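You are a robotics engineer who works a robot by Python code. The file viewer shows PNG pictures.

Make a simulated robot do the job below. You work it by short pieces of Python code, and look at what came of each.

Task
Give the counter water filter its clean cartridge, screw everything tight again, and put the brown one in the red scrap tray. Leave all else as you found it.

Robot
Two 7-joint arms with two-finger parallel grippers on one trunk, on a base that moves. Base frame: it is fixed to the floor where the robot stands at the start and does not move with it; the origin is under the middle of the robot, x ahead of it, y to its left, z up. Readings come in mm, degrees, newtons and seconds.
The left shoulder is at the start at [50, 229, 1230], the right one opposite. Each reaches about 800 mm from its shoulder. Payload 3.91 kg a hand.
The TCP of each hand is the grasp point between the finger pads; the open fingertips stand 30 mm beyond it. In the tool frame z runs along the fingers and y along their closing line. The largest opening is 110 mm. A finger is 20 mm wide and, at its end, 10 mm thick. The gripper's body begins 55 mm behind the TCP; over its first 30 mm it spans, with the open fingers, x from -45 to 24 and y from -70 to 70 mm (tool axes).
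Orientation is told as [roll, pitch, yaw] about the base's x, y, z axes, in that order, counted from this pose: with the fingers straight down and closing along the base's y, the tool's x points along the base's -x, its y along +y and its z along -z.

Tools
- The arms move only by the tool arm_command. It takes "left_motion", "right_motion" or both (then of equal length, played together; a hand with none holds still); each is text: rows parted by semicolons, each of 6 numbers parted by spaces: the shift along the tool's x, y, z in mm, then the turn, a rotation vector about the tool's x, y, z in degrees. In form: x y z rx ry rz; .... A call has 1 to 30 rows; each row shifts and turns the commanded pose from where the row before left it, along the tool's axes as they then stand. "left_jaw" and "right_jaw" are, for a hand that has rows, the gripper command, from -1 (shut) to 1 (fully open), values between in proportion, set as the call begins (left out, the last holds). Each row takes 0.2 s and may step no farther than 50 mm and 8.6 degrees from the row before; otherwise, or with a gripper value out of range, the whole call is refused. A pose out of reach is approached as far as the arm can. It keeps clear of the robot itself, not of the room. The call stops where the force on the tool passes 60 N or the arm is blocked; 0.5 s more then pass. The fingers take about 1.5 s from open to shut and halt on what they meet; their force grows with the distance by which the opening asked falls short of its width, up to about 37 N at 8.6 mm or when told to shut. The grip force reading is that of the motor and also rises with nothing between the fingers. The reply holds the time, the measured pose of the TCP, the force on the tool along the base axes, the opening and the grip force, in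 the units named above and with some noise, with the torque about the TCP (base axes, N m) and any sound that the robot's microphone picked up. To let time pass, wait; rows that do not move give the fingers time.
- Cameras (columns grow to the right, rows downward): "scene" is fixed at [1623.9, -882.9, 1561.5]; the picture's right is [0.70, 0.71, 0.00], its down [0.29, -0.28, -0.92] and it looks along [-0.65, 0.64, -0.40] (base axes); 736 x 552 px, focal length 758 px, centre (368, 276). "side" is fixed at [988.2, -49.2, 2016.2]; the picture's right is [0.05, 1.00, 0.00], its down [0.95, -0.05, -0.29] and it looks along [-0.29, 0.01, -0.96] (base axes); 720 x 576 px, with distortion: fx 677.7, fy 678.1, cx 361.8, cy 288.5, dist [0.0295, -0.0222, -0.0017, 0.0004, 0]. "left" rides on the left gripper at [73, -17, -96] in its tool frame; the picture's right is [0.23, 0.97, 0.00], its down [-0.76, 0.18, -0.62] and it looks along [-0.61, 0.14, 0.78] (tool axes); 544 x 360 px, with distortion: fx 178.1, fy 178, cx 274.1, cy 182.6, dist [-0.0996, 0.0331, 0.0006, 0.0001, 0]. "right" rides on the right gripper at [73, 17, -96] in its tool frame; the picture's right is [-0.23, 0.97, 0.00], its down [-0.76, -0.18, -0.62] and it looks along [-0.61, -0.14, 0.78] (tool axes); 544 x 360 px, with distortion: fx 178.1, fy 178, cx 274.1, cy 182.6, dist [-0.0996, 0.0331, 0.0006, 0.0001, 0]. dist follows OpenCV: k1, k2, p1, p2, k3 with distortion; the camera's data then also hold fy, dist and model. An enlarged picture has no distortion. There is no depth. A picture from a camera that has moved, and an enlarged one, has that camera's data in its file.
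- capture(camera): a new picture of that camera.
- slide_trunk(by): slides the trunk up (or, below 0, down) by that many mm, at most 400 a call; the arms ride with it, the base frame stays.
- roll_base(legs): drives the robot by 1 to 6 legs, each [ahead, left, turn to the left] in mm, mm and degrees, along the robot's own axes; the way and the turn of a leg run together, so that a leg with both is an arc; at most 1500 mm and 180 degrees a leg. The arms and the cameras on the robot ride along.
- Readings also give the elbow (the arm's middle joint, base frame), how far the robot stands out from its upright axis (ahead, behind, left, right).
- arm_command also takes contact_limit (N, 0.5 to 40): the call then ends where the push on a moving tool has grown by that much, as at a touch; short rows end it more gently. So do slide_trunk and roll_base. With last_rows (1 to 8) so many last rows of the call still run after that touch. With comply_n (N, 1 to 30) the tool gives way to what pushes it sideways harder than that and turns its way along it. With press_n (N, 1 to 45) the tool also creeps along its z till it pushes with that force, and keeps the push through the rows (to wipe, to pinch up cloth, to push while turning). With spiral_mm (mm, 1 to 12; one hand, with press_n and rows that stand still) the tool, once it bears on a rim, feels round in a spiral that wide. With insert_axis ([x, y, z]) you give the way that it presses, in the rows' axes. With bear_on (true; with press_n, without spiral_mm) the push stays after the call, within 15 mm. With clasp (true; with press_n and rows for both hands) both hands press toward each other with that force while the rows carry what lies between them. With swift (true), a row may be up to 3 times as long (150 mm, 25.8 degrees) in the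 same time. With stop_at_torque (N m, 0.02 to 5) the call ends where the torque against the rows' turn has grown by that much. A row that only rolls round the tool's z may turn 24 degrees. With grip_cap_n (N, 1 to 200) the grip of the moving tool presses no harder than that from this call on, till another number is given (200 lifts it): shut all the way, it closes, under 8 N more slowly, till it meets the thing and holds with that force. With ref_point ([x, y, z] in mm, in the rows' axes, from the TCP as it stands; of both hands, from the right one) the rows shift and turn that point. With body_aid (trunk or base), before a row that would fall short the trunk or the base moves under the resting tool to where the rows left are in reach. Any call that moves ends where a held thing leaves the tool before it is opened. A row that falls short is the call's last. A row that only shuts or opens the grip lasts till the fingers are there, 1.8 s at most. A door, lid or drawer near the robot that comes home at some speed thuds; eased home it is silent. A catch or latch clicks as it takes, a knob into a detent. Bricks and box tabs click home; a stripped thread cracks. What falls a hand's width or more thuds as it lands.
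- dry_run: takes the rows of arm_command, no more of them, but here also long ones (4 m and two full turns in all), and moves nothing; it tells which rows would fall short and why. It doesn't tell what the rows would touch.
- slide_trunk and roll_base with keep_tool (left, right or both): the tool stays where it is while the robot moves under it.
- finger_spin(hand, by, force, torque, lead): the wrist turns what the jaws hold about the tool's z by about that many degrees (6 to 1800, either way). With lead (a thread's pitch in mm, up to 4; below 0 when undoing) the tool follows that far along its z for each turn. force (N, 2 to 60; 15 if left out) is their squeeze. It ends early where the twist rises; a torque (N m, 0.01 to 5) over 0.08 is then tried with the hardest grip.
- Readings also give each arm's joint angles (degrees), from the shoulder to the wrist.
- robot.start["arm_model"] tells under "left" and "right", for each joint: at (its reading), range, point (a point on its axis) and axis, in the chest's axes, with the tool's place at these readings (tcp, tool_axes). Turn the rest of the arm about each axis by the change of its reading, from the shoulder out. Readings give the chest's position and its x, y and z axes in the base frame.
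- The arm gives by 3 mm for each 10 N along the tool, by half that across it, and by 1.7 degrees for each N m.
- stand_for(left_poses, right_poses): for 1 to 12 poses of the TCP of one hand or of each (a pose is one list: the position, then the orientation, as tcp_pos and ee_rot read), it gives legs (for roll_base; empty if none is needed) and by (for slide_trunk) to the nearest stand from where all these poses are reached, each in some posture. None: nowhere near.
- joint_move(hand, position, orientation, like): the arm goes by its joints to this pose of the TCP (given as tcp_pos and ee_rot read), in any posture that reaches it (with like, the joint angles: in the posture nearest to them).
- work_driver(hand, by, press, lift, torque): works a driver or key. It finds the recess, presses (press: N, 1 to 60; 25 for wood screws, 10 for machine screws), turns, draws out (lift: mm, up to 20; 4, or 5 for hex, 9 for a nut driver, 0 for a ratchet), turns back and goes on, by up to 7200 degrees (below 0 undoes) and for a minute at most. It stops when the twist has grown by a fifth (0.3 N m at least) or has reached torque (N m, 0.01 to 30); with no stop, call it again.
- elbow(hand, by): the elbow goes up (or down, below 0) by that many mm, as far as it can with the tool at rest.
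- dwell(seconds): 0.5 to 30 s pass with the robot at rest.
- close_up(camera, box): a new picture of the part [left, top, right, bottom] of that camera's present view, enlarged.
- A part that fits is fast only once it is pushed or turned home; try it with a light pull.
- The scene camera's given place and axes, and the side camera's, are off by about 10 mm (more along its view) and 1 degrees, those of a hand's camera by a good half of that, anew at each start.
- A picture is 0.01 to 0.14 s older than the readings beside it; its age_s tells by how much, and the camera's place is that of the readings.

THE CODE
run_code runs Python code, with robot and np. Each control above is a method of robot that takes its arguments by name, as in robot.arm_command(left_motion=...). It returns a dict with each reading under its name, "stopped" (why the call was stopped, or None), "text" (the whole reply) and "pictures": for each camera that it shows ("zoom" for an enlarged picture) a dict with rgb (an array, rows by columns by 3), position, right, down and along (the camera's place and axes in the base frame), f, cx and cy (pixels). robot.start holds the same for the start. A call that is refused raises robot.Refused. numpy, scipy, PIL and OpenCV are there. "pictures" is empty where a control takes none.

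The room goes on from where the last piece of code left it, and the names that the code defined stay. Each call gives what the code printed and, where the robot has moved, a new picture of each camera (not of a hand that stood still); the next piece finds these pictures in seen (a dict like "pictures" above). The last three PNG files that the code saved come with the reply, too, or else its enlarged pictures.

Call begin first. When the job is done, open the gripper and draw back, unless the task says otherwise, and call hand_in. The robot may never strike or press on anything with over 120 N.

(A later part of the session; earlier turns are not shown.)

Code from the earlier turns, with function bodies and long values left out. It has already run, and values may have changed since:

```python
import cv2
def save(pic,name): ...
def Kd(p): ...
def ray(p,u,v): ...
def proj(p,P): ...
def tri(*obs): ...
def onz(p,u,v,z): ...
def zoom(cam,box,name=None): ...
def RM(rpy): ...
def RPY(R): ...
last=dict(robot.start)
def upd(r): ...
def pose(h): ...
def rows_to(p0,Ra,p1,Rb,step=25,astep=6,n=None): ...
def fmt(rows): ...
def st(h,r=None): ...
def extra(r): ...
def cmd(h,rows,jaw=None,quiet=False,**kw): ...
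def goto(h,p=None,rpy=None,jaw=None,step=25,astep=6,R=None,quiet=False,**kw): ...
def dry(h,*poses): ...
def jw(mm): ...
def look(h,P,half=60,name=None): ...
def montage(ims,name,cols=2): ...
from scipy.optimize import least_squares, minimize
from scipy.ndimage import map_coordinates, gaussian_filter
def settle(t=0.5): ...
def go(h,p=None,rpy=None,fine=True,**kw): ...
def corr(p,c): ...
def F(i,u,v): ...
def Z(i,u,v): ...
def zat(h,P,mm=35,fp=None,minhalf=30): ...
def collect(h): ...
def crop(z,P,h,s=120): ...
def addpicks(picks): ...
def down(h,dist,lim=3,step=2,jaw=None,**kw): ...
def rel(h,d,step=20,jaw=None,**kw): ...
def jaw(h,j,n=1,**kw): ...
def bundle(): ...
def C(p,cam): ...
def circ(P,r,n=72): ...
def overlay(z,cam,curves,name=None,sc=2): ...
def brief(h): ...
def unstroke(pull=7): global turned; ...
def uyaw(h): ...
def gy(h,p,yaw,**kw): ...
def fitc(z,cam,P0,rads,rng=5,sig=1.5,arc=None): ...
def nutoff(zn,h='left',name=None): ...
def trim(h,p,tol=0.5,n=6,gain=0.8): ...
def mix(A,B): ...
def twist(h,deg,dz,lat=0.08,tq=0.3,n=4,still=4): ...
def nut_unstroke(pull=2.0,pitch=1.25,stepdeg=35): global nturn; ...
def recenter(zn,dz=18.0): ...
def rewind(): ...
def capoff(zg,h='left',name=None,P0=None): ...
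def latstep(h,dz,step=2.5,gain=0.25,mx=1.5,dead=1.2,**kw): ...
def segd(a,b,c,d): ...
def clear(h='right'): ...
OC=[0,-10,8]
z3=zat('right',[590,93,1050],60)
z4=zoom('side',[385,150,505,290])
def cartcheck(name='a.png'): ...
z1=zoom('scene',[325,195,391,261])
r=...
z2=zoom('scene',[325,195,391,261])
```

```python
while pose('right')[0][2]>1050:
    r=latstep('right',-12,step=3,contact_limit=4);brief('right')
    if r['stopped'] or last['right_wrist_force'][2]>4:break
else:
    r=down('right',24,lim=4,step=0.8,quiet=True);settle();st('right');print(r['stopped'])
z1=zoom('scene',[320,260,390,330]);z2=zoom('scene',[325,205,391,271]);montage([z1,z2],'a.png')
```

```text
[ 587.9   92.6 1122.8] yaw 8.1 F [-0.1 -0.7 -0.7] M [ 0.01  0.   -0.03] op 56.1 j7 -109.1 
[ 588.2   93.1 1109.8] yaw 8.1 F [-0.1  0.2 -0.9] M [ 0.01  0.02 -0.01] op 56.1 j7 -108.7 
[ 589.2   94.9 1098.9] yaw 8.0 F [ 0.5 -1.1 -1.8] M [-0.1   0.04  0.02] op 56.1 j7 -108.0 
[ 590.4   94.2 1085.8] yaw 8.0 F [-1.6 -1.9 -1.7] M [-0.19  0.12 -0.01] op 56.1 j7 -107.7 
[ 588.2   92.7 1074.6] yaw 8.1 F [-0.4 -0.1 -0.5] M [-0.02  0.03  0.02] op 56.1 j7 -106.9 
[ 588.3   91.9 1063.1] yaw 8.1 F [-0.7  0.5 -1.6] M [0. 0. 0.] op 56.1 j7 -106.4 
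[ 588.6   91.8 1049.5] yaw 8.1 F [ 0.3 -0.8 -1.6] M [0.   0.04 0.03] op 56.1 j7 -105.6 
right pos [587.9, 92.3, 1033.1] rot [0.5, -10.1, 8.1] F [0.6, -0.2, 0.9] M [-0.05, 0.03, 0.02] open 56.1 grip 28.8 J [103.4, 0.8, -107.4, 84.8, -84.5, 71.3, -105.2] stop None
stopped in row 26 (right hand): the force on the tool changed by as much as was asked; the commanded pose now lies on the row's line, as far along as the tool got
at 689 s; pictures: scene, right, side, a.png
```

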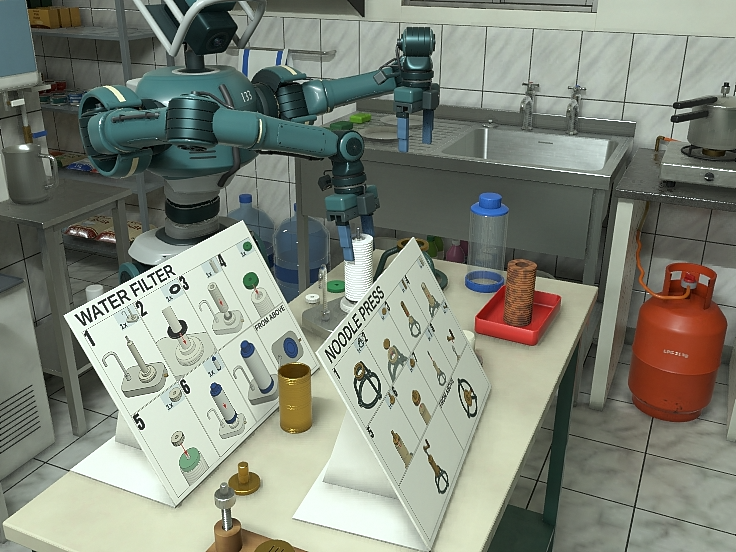

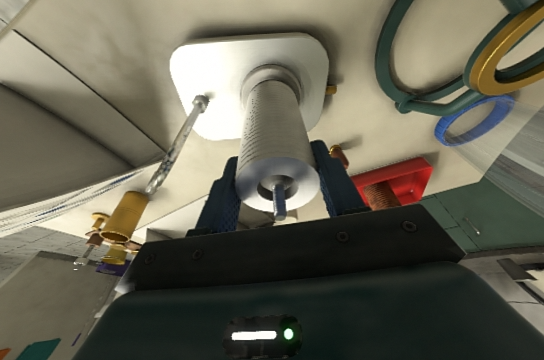

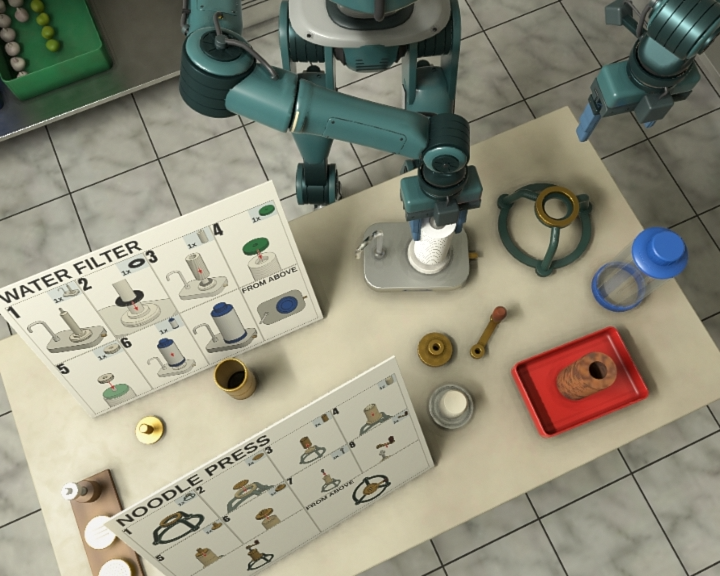

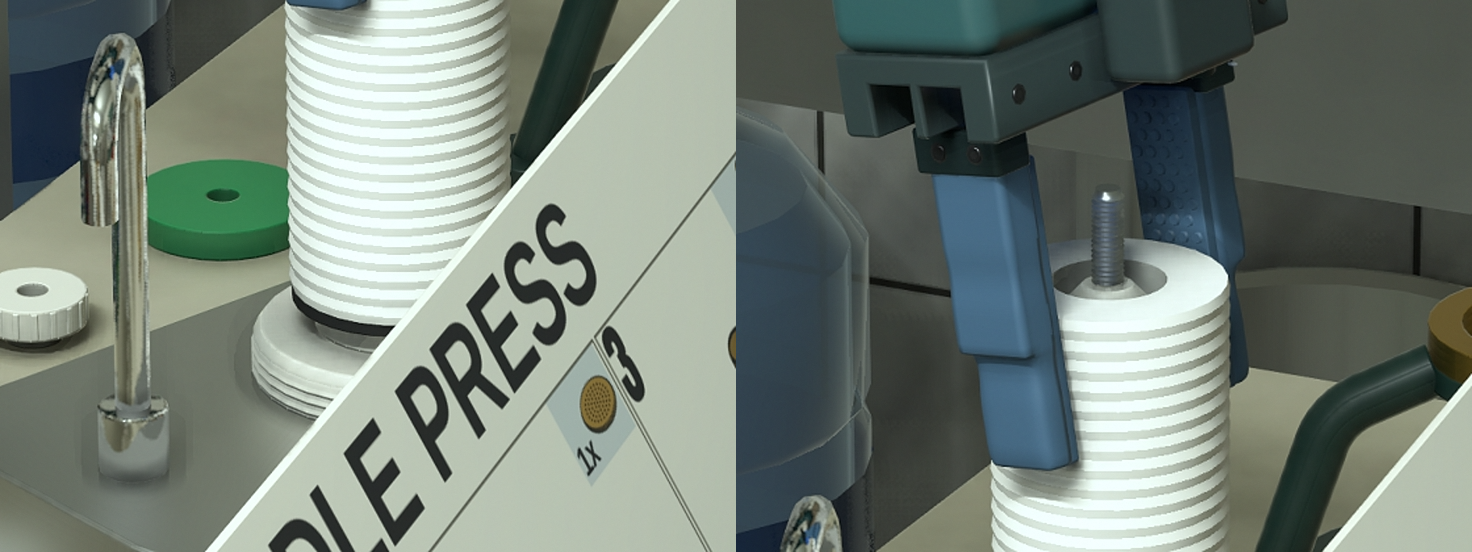

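```python
for i in range(3):
    latstep('right',-1.0);brief('right')
    if last['right_wrist_force'][2]>7:break
latstep('right',1.5);brief('right')
jaw('right',jw(80),quiet=True);settle()
rel('right',[-5,0,85],step=8,quiet=True);settle()
go('right',[560,-60,1220],OC,fine=False)
go('right',[520,-230,1230],[0,0,0],fine=False)
z1=zoom('scene',[320,260,390,330]);z2=zoom('scene',[325,205,391,271]);montage([z1,z2],'a.png')
gy('left',[445,165,1130],10,fine=False,jaw=jw(68))
gy('left',[445,164.5,915],10,fine=False,step=15)
def capoff(zg,h='left',name=None,P0=None):
    p,R=pose(h);ax=p+R[:,2]*(zg-p[2])/R[2,2]
    if P0 is None:P0=ax
    z=zat(h,P0,32)
    X,s=fitc(z,h,P0,[(26.2,0),(4.9,0)],rng=4)
    if name: overlay(z,h,[circ(X,26.2),circ(X,4.9,24),circ(ax,1,12)],name)
    print('cap',X,'off',X-ax,'tool',R.T@(X-ax),'score',round(s,1))
    return X-ax
d=capoff(869,name='b.png')
```

```text
[ 588.2   92.8 1032.9] yaw 8.0 F [-0.1 -0.2  2.3] M [-0.14  0.09 -0.05] op 56.1 j7 -105.5 
[ 588.    92.7 1033. ] yaw 8.0 F [0.4 0.  3.6] M [-0.15  0.07  0.03] op 56.1 j7 -105.4 
[ 588.    92.7 1033. ] yaw 8.0 F [ 0.1 -0.4  4.2] M [-0.15  0.05  0.01] op 56.1 j7 -105.4 
[ 588.    92.6 1033. ] yaw 8.0 F [ 0.4 -0.1  3.4] M [-0.08  0.05  0.03] op 56.1 j7 -105.3 
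right pos [558.0, -62.2, 1219.9] rot [0.1, -9.8, 8.1] F [-0.6, -0.1, 0.4] M [0.02, -0.02, -0.02] open 80.0 grip 0.1 J [121.2, 29.7, -94.5, 102.4, -70.0, 90.6, -115.6] stop None
right pos [518.8, -227.7, 1230.0] rot [-0.3, 0.0, -0.2] F [0.6, 0.1, 0.3] M [0.03, 0.05, 0.01] open 80.0 grip 0.2 J [124.2, 55.7, -95.9, 109.1, -64.3, 104.7, -124.1] stop None
left pos [442.1, 164.5, 1132.1] rot [0.2, 0.0, 10.0] F [-0.6, -0.2, -0.3] M [0.02, -0.02, -0.01] open 68.0 grip 0.1 J [105.3, 47.0, -85.5, 131.4, -71.7, 94.8, -84.5] stop None
left pos [444.3, 163.4, 912.4] rot [-0.2, -0.1, 9.9] F [-0.6, 0.1, -0.1] M [-0.01, 0.0, -0.01] open 68.0 grip 0.0 J [77.7, 44.7, -106.6, 127.5, -113.0, 75.7, -83.2] stop None
cap [442.98 163.94 869.  ] off [-1.42  0.67  0.  ] tool [ 1.29  0.91 -0.01] score 5.7
at 709 s; pictures: scene, right, left, side, a.png, b.png
```

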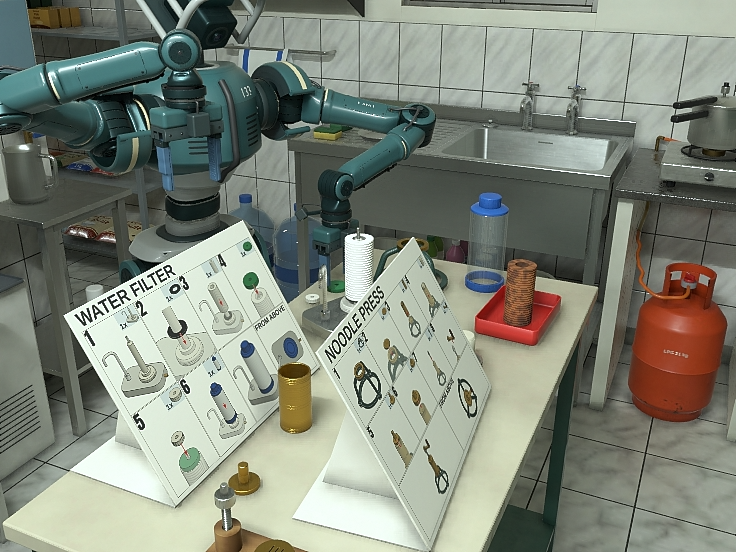

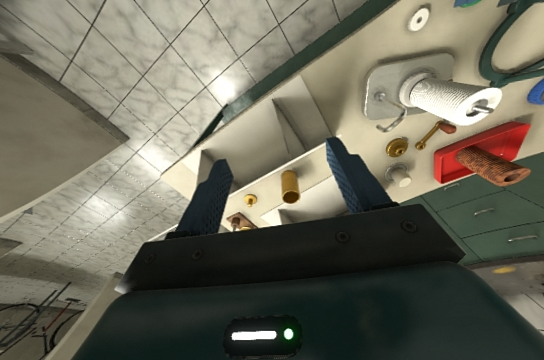

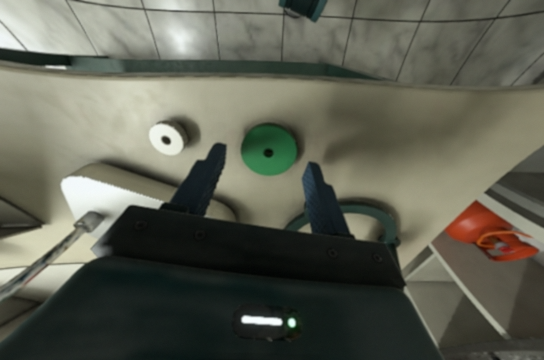

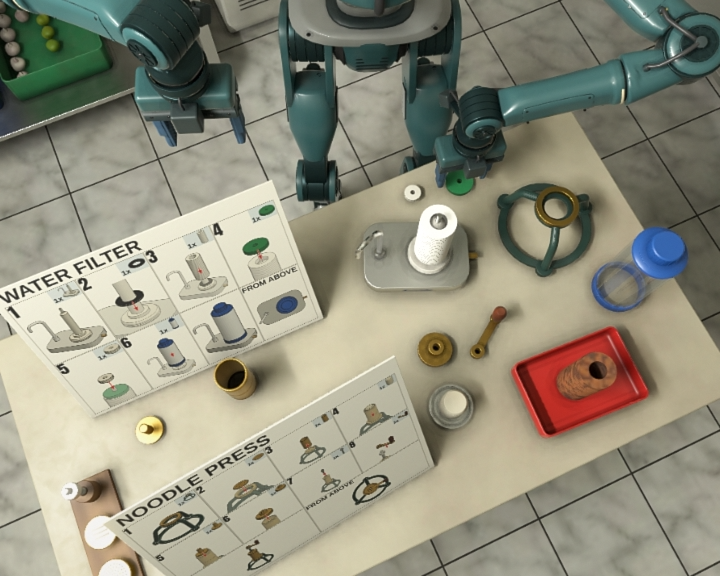

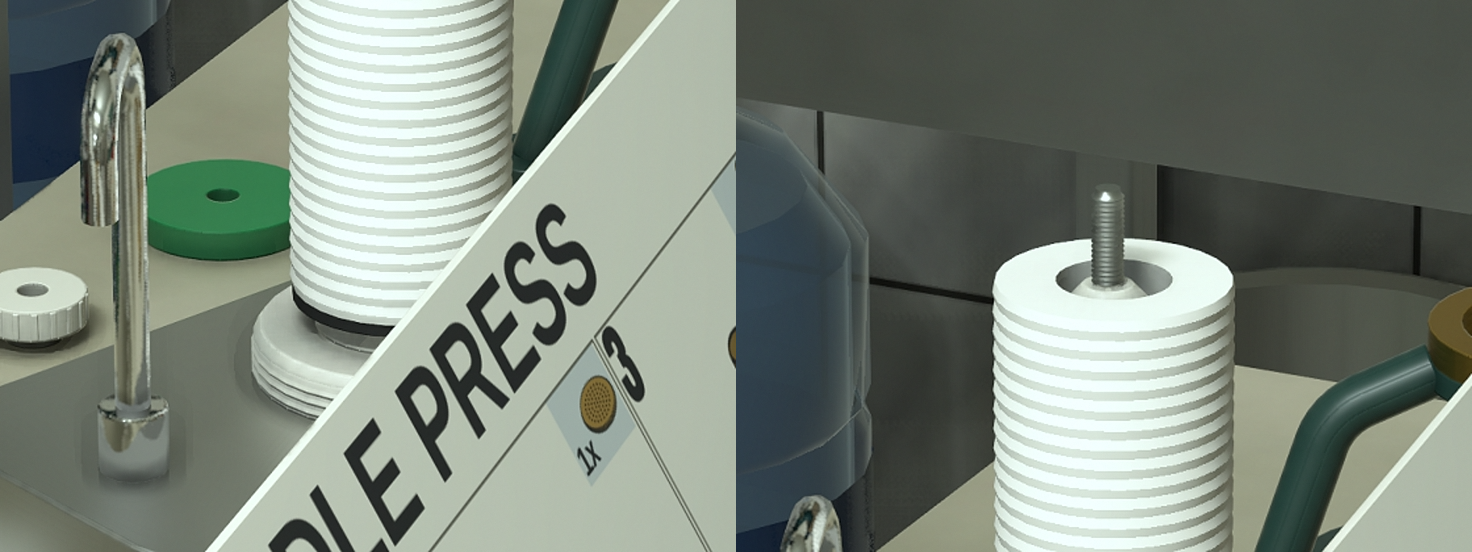

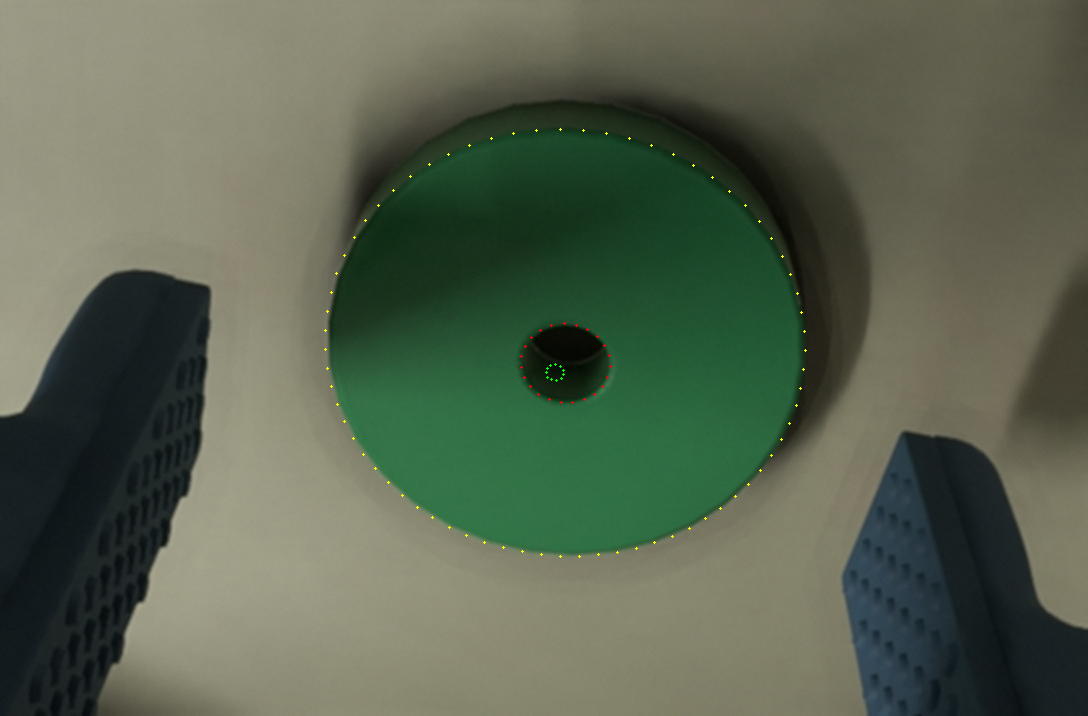

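```python
rel('left',[d[0]*.7,d[1]*.7,-12],step=4,quiet=True);settle()
r=down('left',16,lim=2,step=0.7,quiet=True);settle();st('left');print(r['stopped'])
rel('left',[0,0,2.0],quiet=True);settle()
d=capoff(pose('left')[0][2]-32+9.5)
if np.linalg.norm(d)>1.2: rel('left',[d[0]*.7,d[1]*.7,0],quiet=True);settle();d=capoff(pose('left')[0][2]-32+9.5)
jaw('left',-1,quiet=True,grip_cap_n=22);settle();st('left')
rel('left',[0,0,20],step=4,quiet=True);settle();st('left')
d=capoff(pose('left')[0][2]-22.5,name='a.png')
```

```text
left pos [444.7, 165.3, 888.6] rot [-0.2, -0.1, 9.8] F [-0.4, 1.0, 0.7] M [0.04, -0.02, 0.0] open 68.0 grip 0.0 J [75.1, 44.0, -108.0, 125.2, -116.1, 73.8, -83.5] stop None
stopped in row 17 (left hand): the force on the tool changed by as much as was asked; the commanded pose now lies on the row's line, as far along as the tool got
cap [443.12 165.08 869.8 ] off [-1.14  0.55  0.  ] tool [ 1.03  0.74 -0.  ] score 5.4
cap [442.24 164.35 869.7 ] off [-1.21 -0.88  0.  ] tool [ 1.35 -0.65 -0.  ] score 4.9
left pos [443.4, 165.3, 892.2] rot [-0.2, -0.1, 9.9] F [0.3, 0.6, -0.5] M [0.01, 0.01, 0.0] open 50.2 grip 20.6 J [75.3, 44.3, -107.9, 125.6, -115.9, 73.9, -83.5] stop None
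left pos [444.2, 165.4, 911.6] rot [-0.2, -0.1, 9.9] F [0.2, -1.0, 0.4] M [-0.02, -0.03, 0.02] open 50.2 grip 20.7 J [77.4, 45.2, -106.4, 127.6, -113.2, 75.8, -83.5] stop None
cap [443.12 164.77 889.1 ] off [-1.13 -0.56  0.  ] tool [ 1.21 -0.35 -0.  ] score 4.7
at 720 s; pictures: scene, left, side, a.png
```

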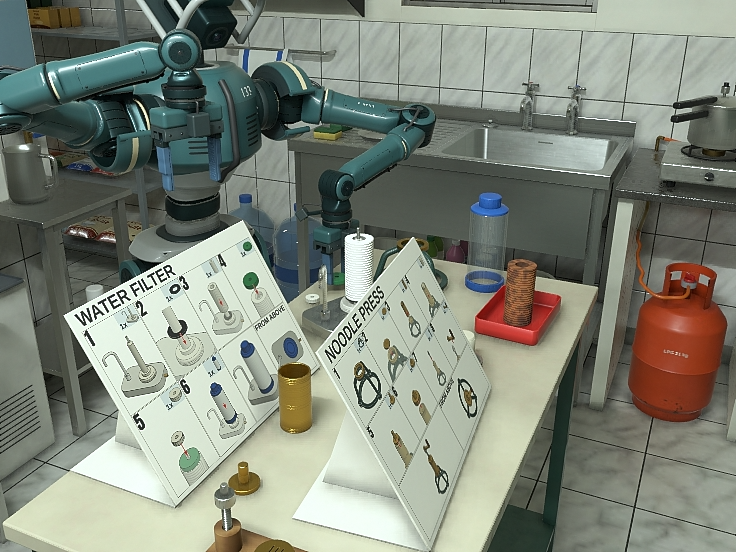

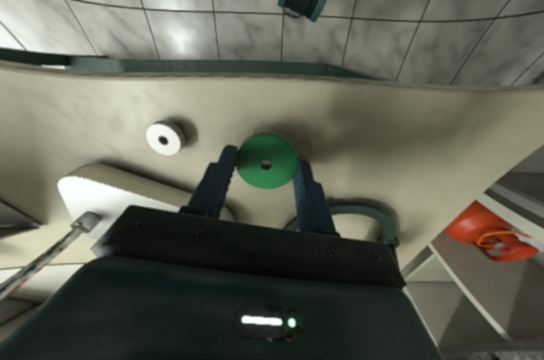

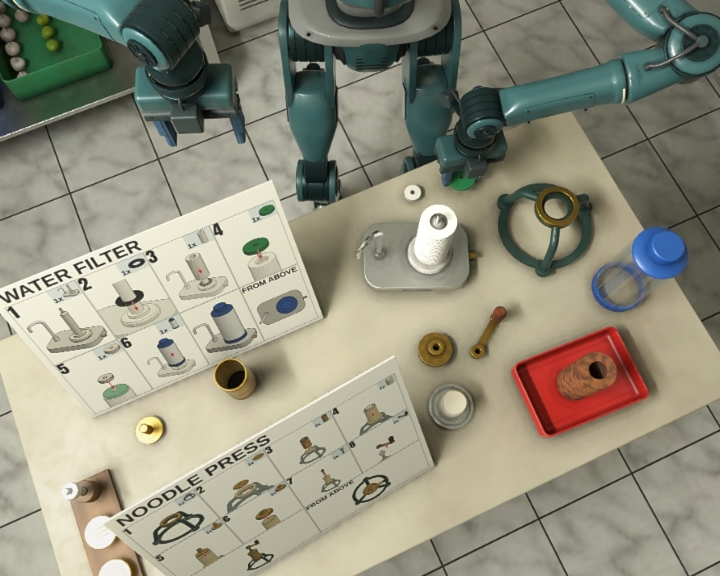

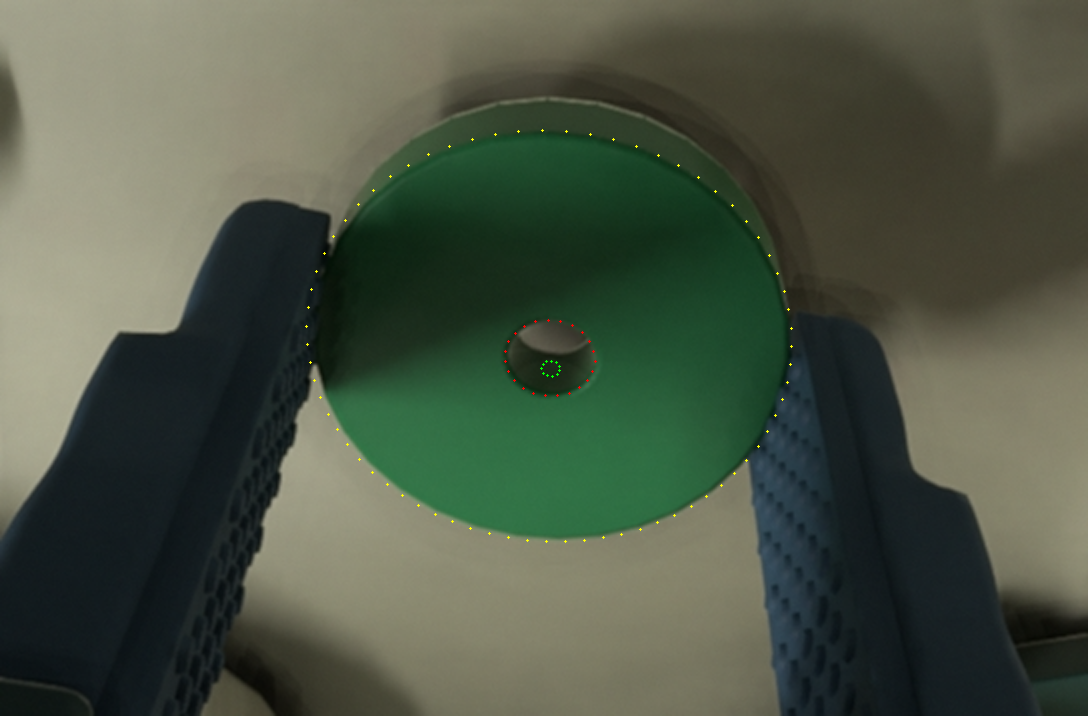

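```python
go('right',[480,-200,1185],[0,0,0],fine=False)
gy('left',[445,165,1130],10,fine=False,step=12)
SB=[320,190,396,266]
def pair():
    a=zoom('scene',SB); b=zoom('right',RB); return a,b
fp=robot.capture(camera='right')['pictures']['right'];u,v=proj(C(fp,'right'),[590,93,1062])[0];print(u,v)
RB=[int(u-45),int(v-30),int(u-45)+90,int(v-30)+60]
sa,sb=pair()
ims=[overlay(sa,'scene',[circ([590,93,1062],3.2,16)],sc=1),overlay(sb,'right',[circ([590,93,1062],3.2,16)],sc=1)]
montage(ims,'a.png')
def bigcrop(z,cam,P,s=60,k=5):
    u,v=proj(C(z,cam),P)[0];u=int(u);v=int(v)
    print(cam,'crop origin',u-s,v-s,'k',k)
    return cv2.resize(z['rgb'][v-s:v+s,u-s:u+s],None,fx=k,fy=k,interpolation=cv2.INTER_CUBIC)
montage([bigcrop(sa,'scene',[590,93,1056]),bigcrop(sb,'right',[590,93,1056])],'b.png')
```

```text
right pos [481.0, -201.9, 1183.6] rot [-0.3, 0.0, -0.2] F [0.6, -0.8, 0.6] M [0.0, 0.02, -0.02] open 80.0 grip 0.0 J [121.4, 57.6, -96.5, 121.8, -65.3, 98.3, -114.7] stop None
left pos [445.4, 164.2, 1130.1] rot [0.0, 0.4, 10.2] F [0.2, -0.7, -0.5] M [-0.02, -0.02, 0.02] open 50.2 grip 20.8 J [103.3, 46.7, -84.2, 130.6, -72.7, 95.8, -84.4] stop None
486.3029653444144 151.9928234023978
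scene crop origin 311 232 k 5
right crop origin 211 113 k 5
at 727 s; pictures: scene, right, left, side, a.png, b.png
```

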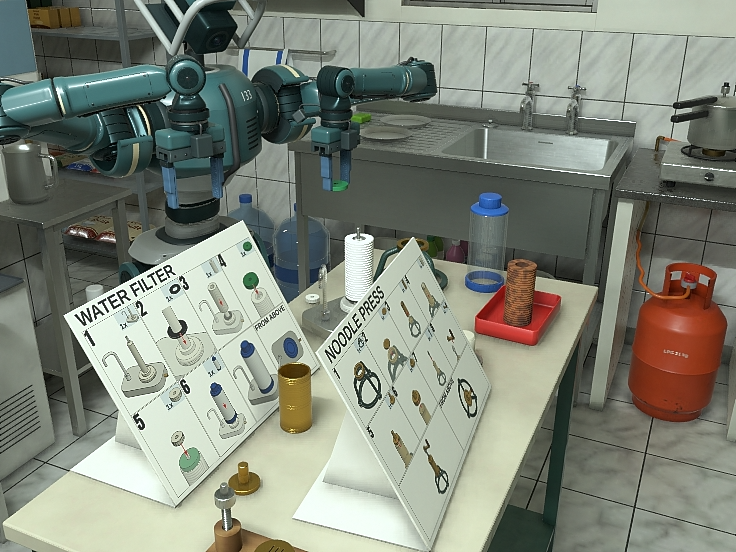

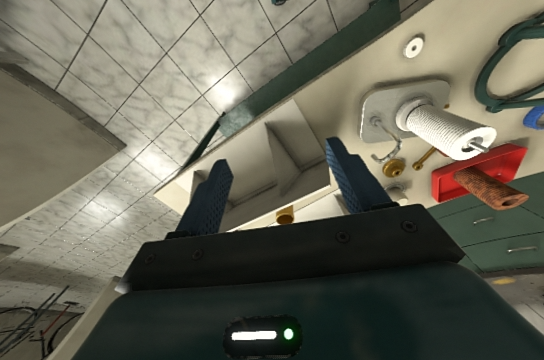

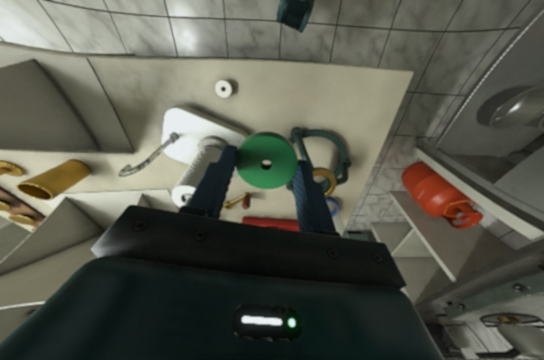

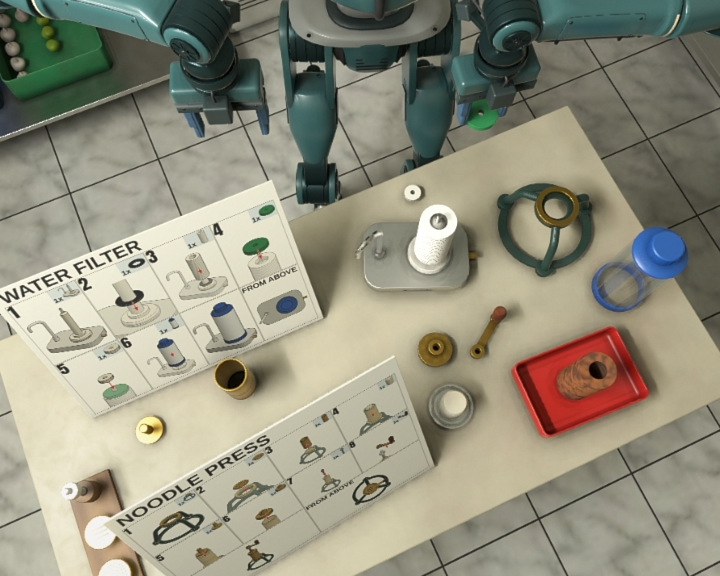

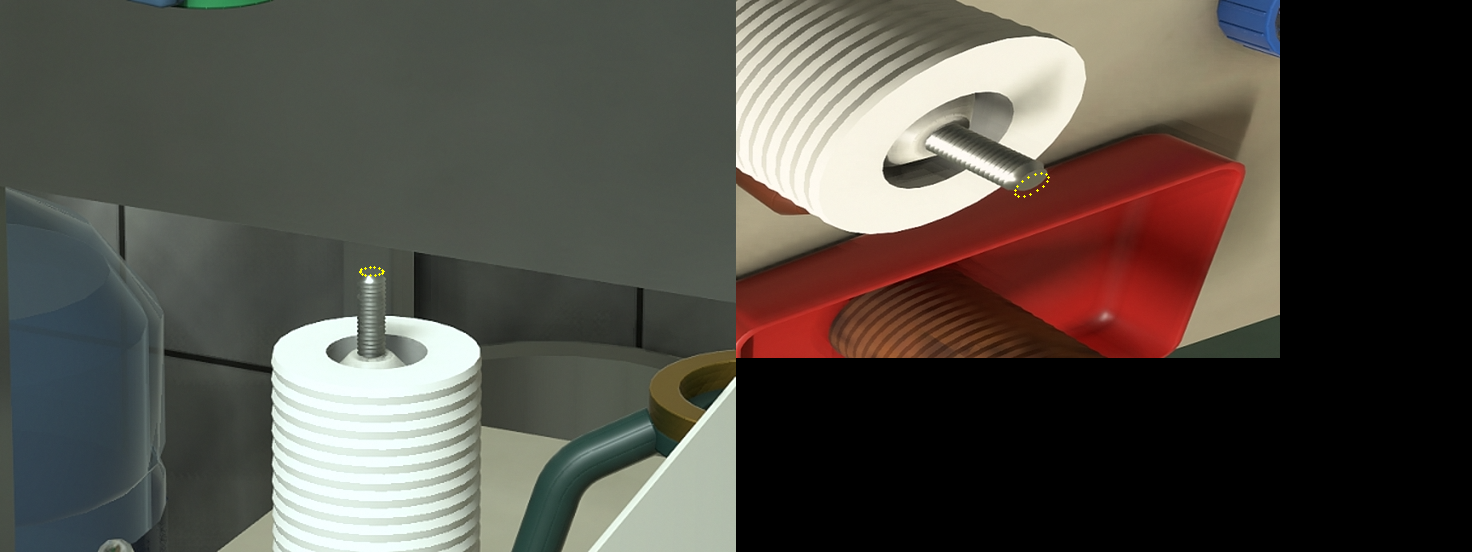

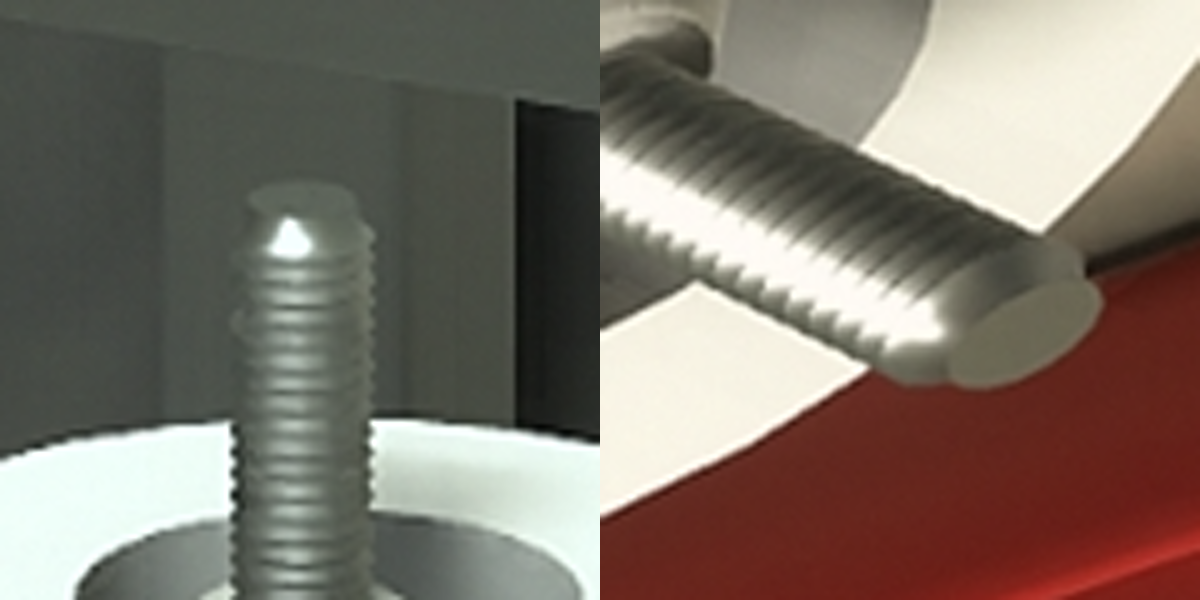

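```python
def setstud(sa,sb,ua,ub):
    global ST,DR
    qa=C(sa,'scene');qb=C(sb,'right')
    X,e=tri((qa,*ua),(qb,*ub));print('stud',X,e)
    oa,wa=ray(qa,*ua);ob,wb=ray(qb,*ub)
    ST=oa+wa*((X-oa)@wa);DR=ST-(ob+wb*((X-ob)@wb));print(ST,DR)
setstud(sa,sb,(371.0,271.6),(295.2,179.4))
def views():
    a,b=pair();qa=C(a,'scene');qb=C(b,'right');qb['position']=qb['position']+DR
    return [qa,qb]
def fit3(qs,P0,rads,rng=3,zr=3,name=None,sig=1.2):
    ims=[np.stack([gaussian_filter(q['rgb'][...,k].astype(float),sig) for k in range(3)],-1) for q in qs]
    t=np.linspace(0,2*np.pi,72,endpoint=False);U=np.c_[np.cos(t),np.sin(t),0*t]
    def pj(q,P):
        c=(P-q['position'])@np.array([q['right'],q['down'],q['along']]).T
        return np.c_[q['f']*c[:,0]/c[:,2]+q['cx'],q['f']*c[:,1]/c[:,2]+q['cy']]
    def sm(im,uv): return np.stack([map_coordinates(im[...,k],[uv[:,1],uv[:,0]],order=1,mode='nearest') for k in range(3)],-1)
    def sc(x):
        s=0
        for q,im in zip(qs,ims):
            for r,dz,part in rads:
                c=np.array(P0)+x+[0,0,dz];V_=U
                if part=='near':
                    w=(q['position']-c)[:2];w/=np.linalg.norm(w);V_=U[U[:,:2]@w>-0.05]
                uv=pj(q,c+V_*r);tn=pj(q,c+V_*r+np.c_[-V_[:,1],V_[:,0],0*V_[:,0]]*.1)-uv
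                n=np.c_[tn[:,1],-tn[:,0]];n/=np.linalg.norm(n,axis=1)[:,None]
                s+=np.mean(np.sqrt(np.linalg.norm(sm(im,uv+n*1.2)-sm(im,uv-n*1.2),axis=1)))
        return s
    g=np.arange(-rng,rng+.01,.6);gz=np.arange(-zr,zr+.01,.6)
    best=max((sc(np.array([a,b,c])),a,b,c) for a in g for b in g for c in gz)
    m=minimize(lambda x:-sc(x),best[1:],method='Nelder-Mead',options=dict(xatol=.02,fatol=.001,initial_simplex=np.array(best[1:])+np.r_[np.zeros((1,3)),np.eye(3)*.3]))
    X=np.array(P0)+m.x
    if name:
        out=[]
        for q in qs:
            im=q['rgb'].copy()
            for r,dz,part in rads:
                for u,v in pj(q,X+[0,0,dz]+U*r): cv2.circle(im,(int(round(u)),int(round(v))),0,(255,0,255),-1)
            for u,v in pj(q,ST+np.c_[np.zeros(12),np.zeros(12),np.arange(12)*2.]): cv2.circle(im,(int(round(u)),int(round(v))),1,(255,255,0),-1)
            out.append(im)
        montage(out,name)
    print('part',X,'rel. stud',X-ST,'score',round(-m.fun,1))
    return X-ST
gy('left',[591,93.5,1130],10,fine=False,step=12)
gy('left',[591,93.5,1099],10,fine=False,step=5)
CAPR=[(26,-0.4,'all'),(26.2,-9,'near'),(4.9,0,'all')]
e=fit3(views(),ST+[0,0,pose('left')[0][2]-22.5-1062],CAPR,name='a.png')
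```

```text
stud [ 589.16   93.54 1061.33] [0.3, 0.3]
[ 589.2    93.71 1061.58] [0.08 0.34 0.5 ]
left pos [589.5, 94.2, 1131.5] rot [0.2, -0.2, 10.4] F [0.1, -0.3, -0.6] M [0.0, -0.02, 0.01] open 50.2 grip 20.3 J [100.9, 25.8, -87.5, 94.0, -80.0, 96.6, -100.8] stop None
left pos [594.3, 92.5, 1098.6] rot [-0.2, 0.1, 9.8] F [-0.1, 0.5, -0.2] M [0.02, 0.0, 0.0] open 50.2 grip 21.2 J [97.6, 26.1, -89.1, 94.5, -82.8, 93.6, -101.5] stop None
part [ 593.47   93.74 1075.75] rel. stud [ 4.27  0.03 14.17] score 30.6
at 733 s; pictures: scene, left, side, a.png
```

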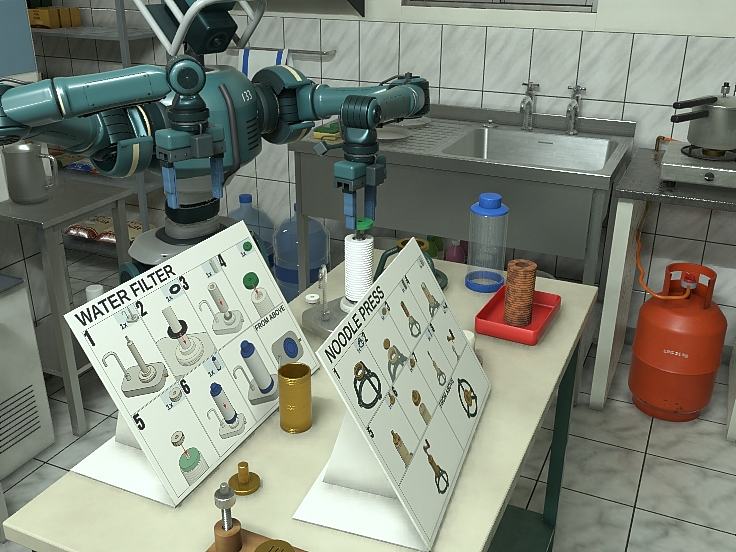

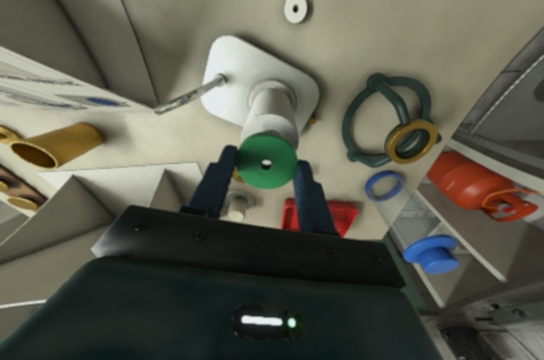

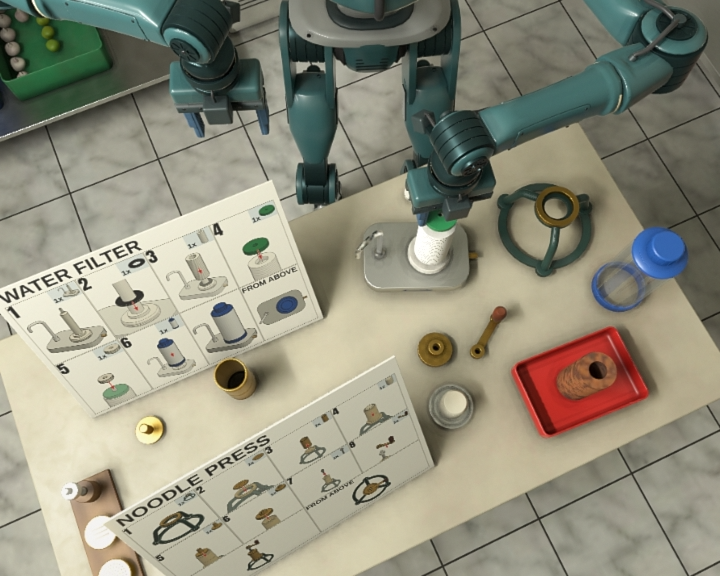

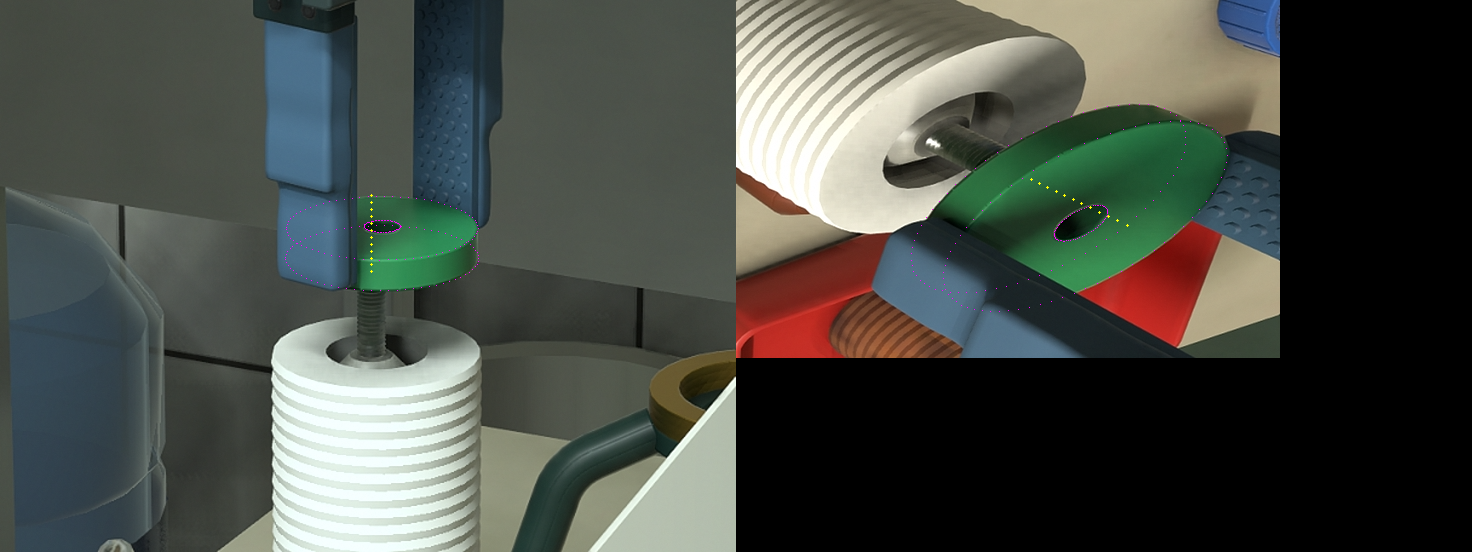

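```python
def servo(rads,e,ztar,tol=0.6,n=7,name='a.png'):
    for i in range(n):
        mv=np.array([-e[0],-e[1],ztar-e[2]])*(1 if i==0 else .7)
        if np.hypot(*e[:2])<tol and abs(ztar-e[2])<1.5: break
        r=rel('left',mv,step=3,quiet=True);settle()
        e=fit3(views(),ST+e+mv,rads,rng=2.4,zr=2.4,name=name)
    return e
e=servo(CAPR,e,11.8)
if np.hypot(*e[:2])<0.9:
    r=down('left',9,lim=2.5,step=0.6,quiet=True);settle();st('left');print(r['stopped'])
    e=fit3(views(),ST+[0,0,pose('left')[0][2]-22.5-1062],CAPR,name='b.png')
```

```text
part [ 589.36   94.73 1072.14] rel. stud [ 0.16  1.01 10.55] score 29.6
part [ 589.21   93.73 1073.23] rel. stud [ 0.01  0.02 11.65] score 29.5
left pos [590.7, 92.1, 1087.0] rot [-0.1, 0.2, 9.8] F [-0.2, 0.2, 0.7] M [-0.01, 0.0, -0.01] open 50.2 grip 20.5 J [96.5, 26.5, -89.6, 96.0, -83.7, 92.5, -100.5] stop None
None
part [ 588.49   93.21 1064.48] rel. stud [-0.71 -0.5   2.89] score 28.3
at 739 s; pictures: scene, left, side, a.png, b.png
```

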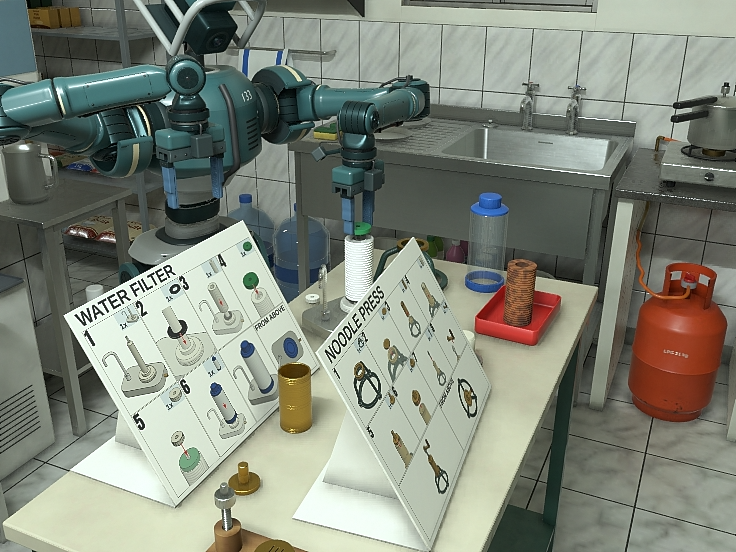

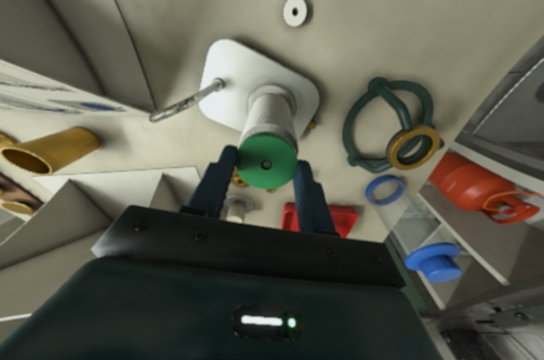

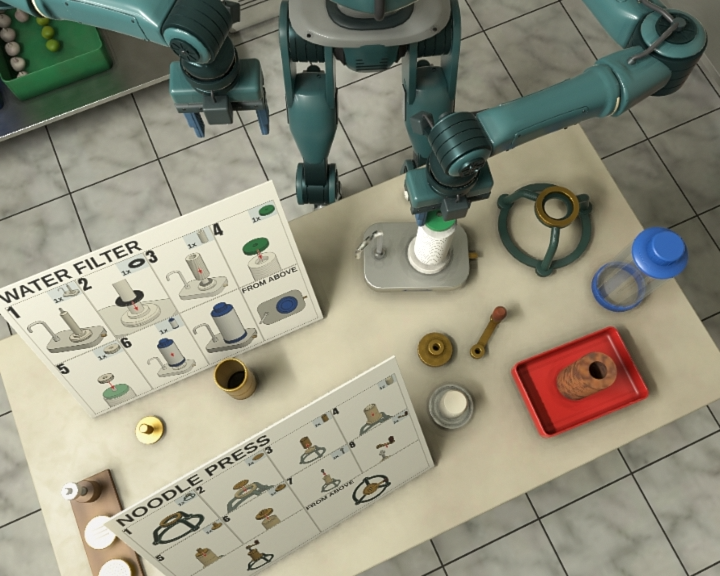

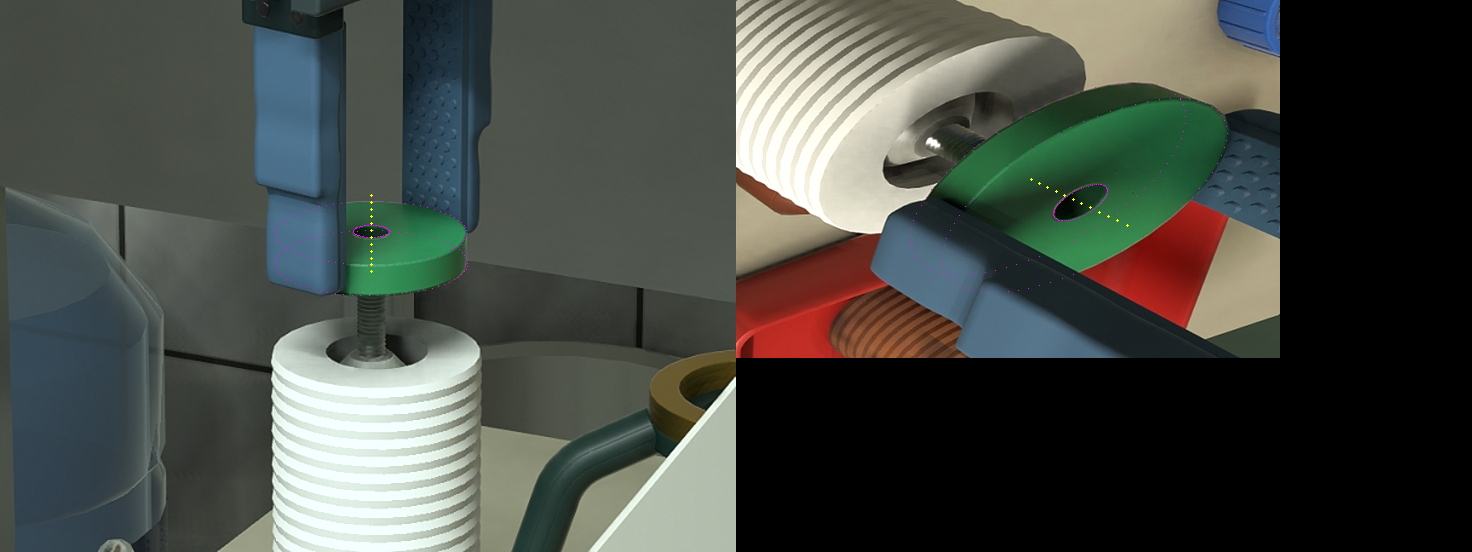

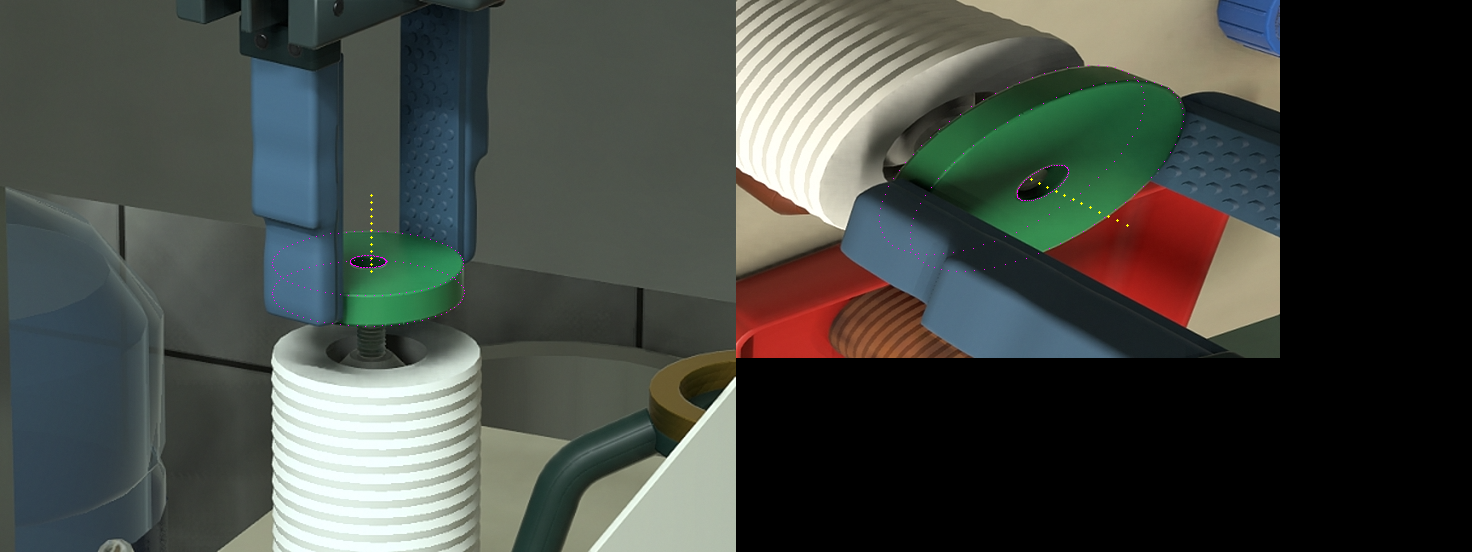

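```python
rel('left',[0.5,0.35,0],quiet=True)
for i in range(4):
    r=latstep('left',-3.3,step=1.1,contact_limit=3);brief('left')
    if r['stopped']:break
r=down('left',10,lim=3,step=0.6,quiet=True);settle();st('left');print(r['stopped'])
e=fit3(views(),ST+[0,0,pose('left')[0][2]-22.5-1062],CAPR,name='a.png')
if e[2]<-12.5:
    jaw('left',jw(66),quiet=True);settle()
    rel('left',[0,0,45],step=6,quiet=True);settle()
    e=fit3(views(),ST+[0,0,-14.5],CAPR,name='b.png')
```

```text
[ 590.5   91.9 1085.3] yaw 9.8 F [ 0.3  0.3 -0.8] M [-0.03  0.01 -0.02] op 50.2 j7 -100.6 
[ 590.    94.1 1082.5] yaw 9.8 F [-0.1  0.  -0.4] M [0.   0.   0.02] op 50.2 j7 -100.6 
[ 589.1   91.9 1077. ] yaw 9.8 F [ 0.3 -0.1 -0.3] M [0.01 0.02 0.02] op 50.2 j7 -100.4 
[ 589.2   92.3 1075.5] yaw 9.8 F [1.5 0.  0.6] M [-0.03 -0.01  0.01] op 50.2 j7 -100.4 
left pos [589.6, 92.6, 1070.8] rot [-0.1, 0.2, 9.8] F [-0.1, 0.1, -0.4] M [-0.01, 0.0, 0.0] open 50.2 grip 20.7 J [95.9, 26.5, -91.6, 96.4, -84.6, 90.3, -100.4] stop None
stopped in row 11 (left hand): the force on the tool changed by as much as was asked; the commanded pose now lies on the row's line, as far along as the tool got
part [ 588.42   92.91 1047.77] rel. stud [ -0.78  -0.8  -13.82] score 30.4
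part [ 588.45   93.06 1047.73] rel. stud [ -0.75  -0.65 -13.85] score 44.1
at 752 s; pictures: scene, left, side, a.png, b.png
```

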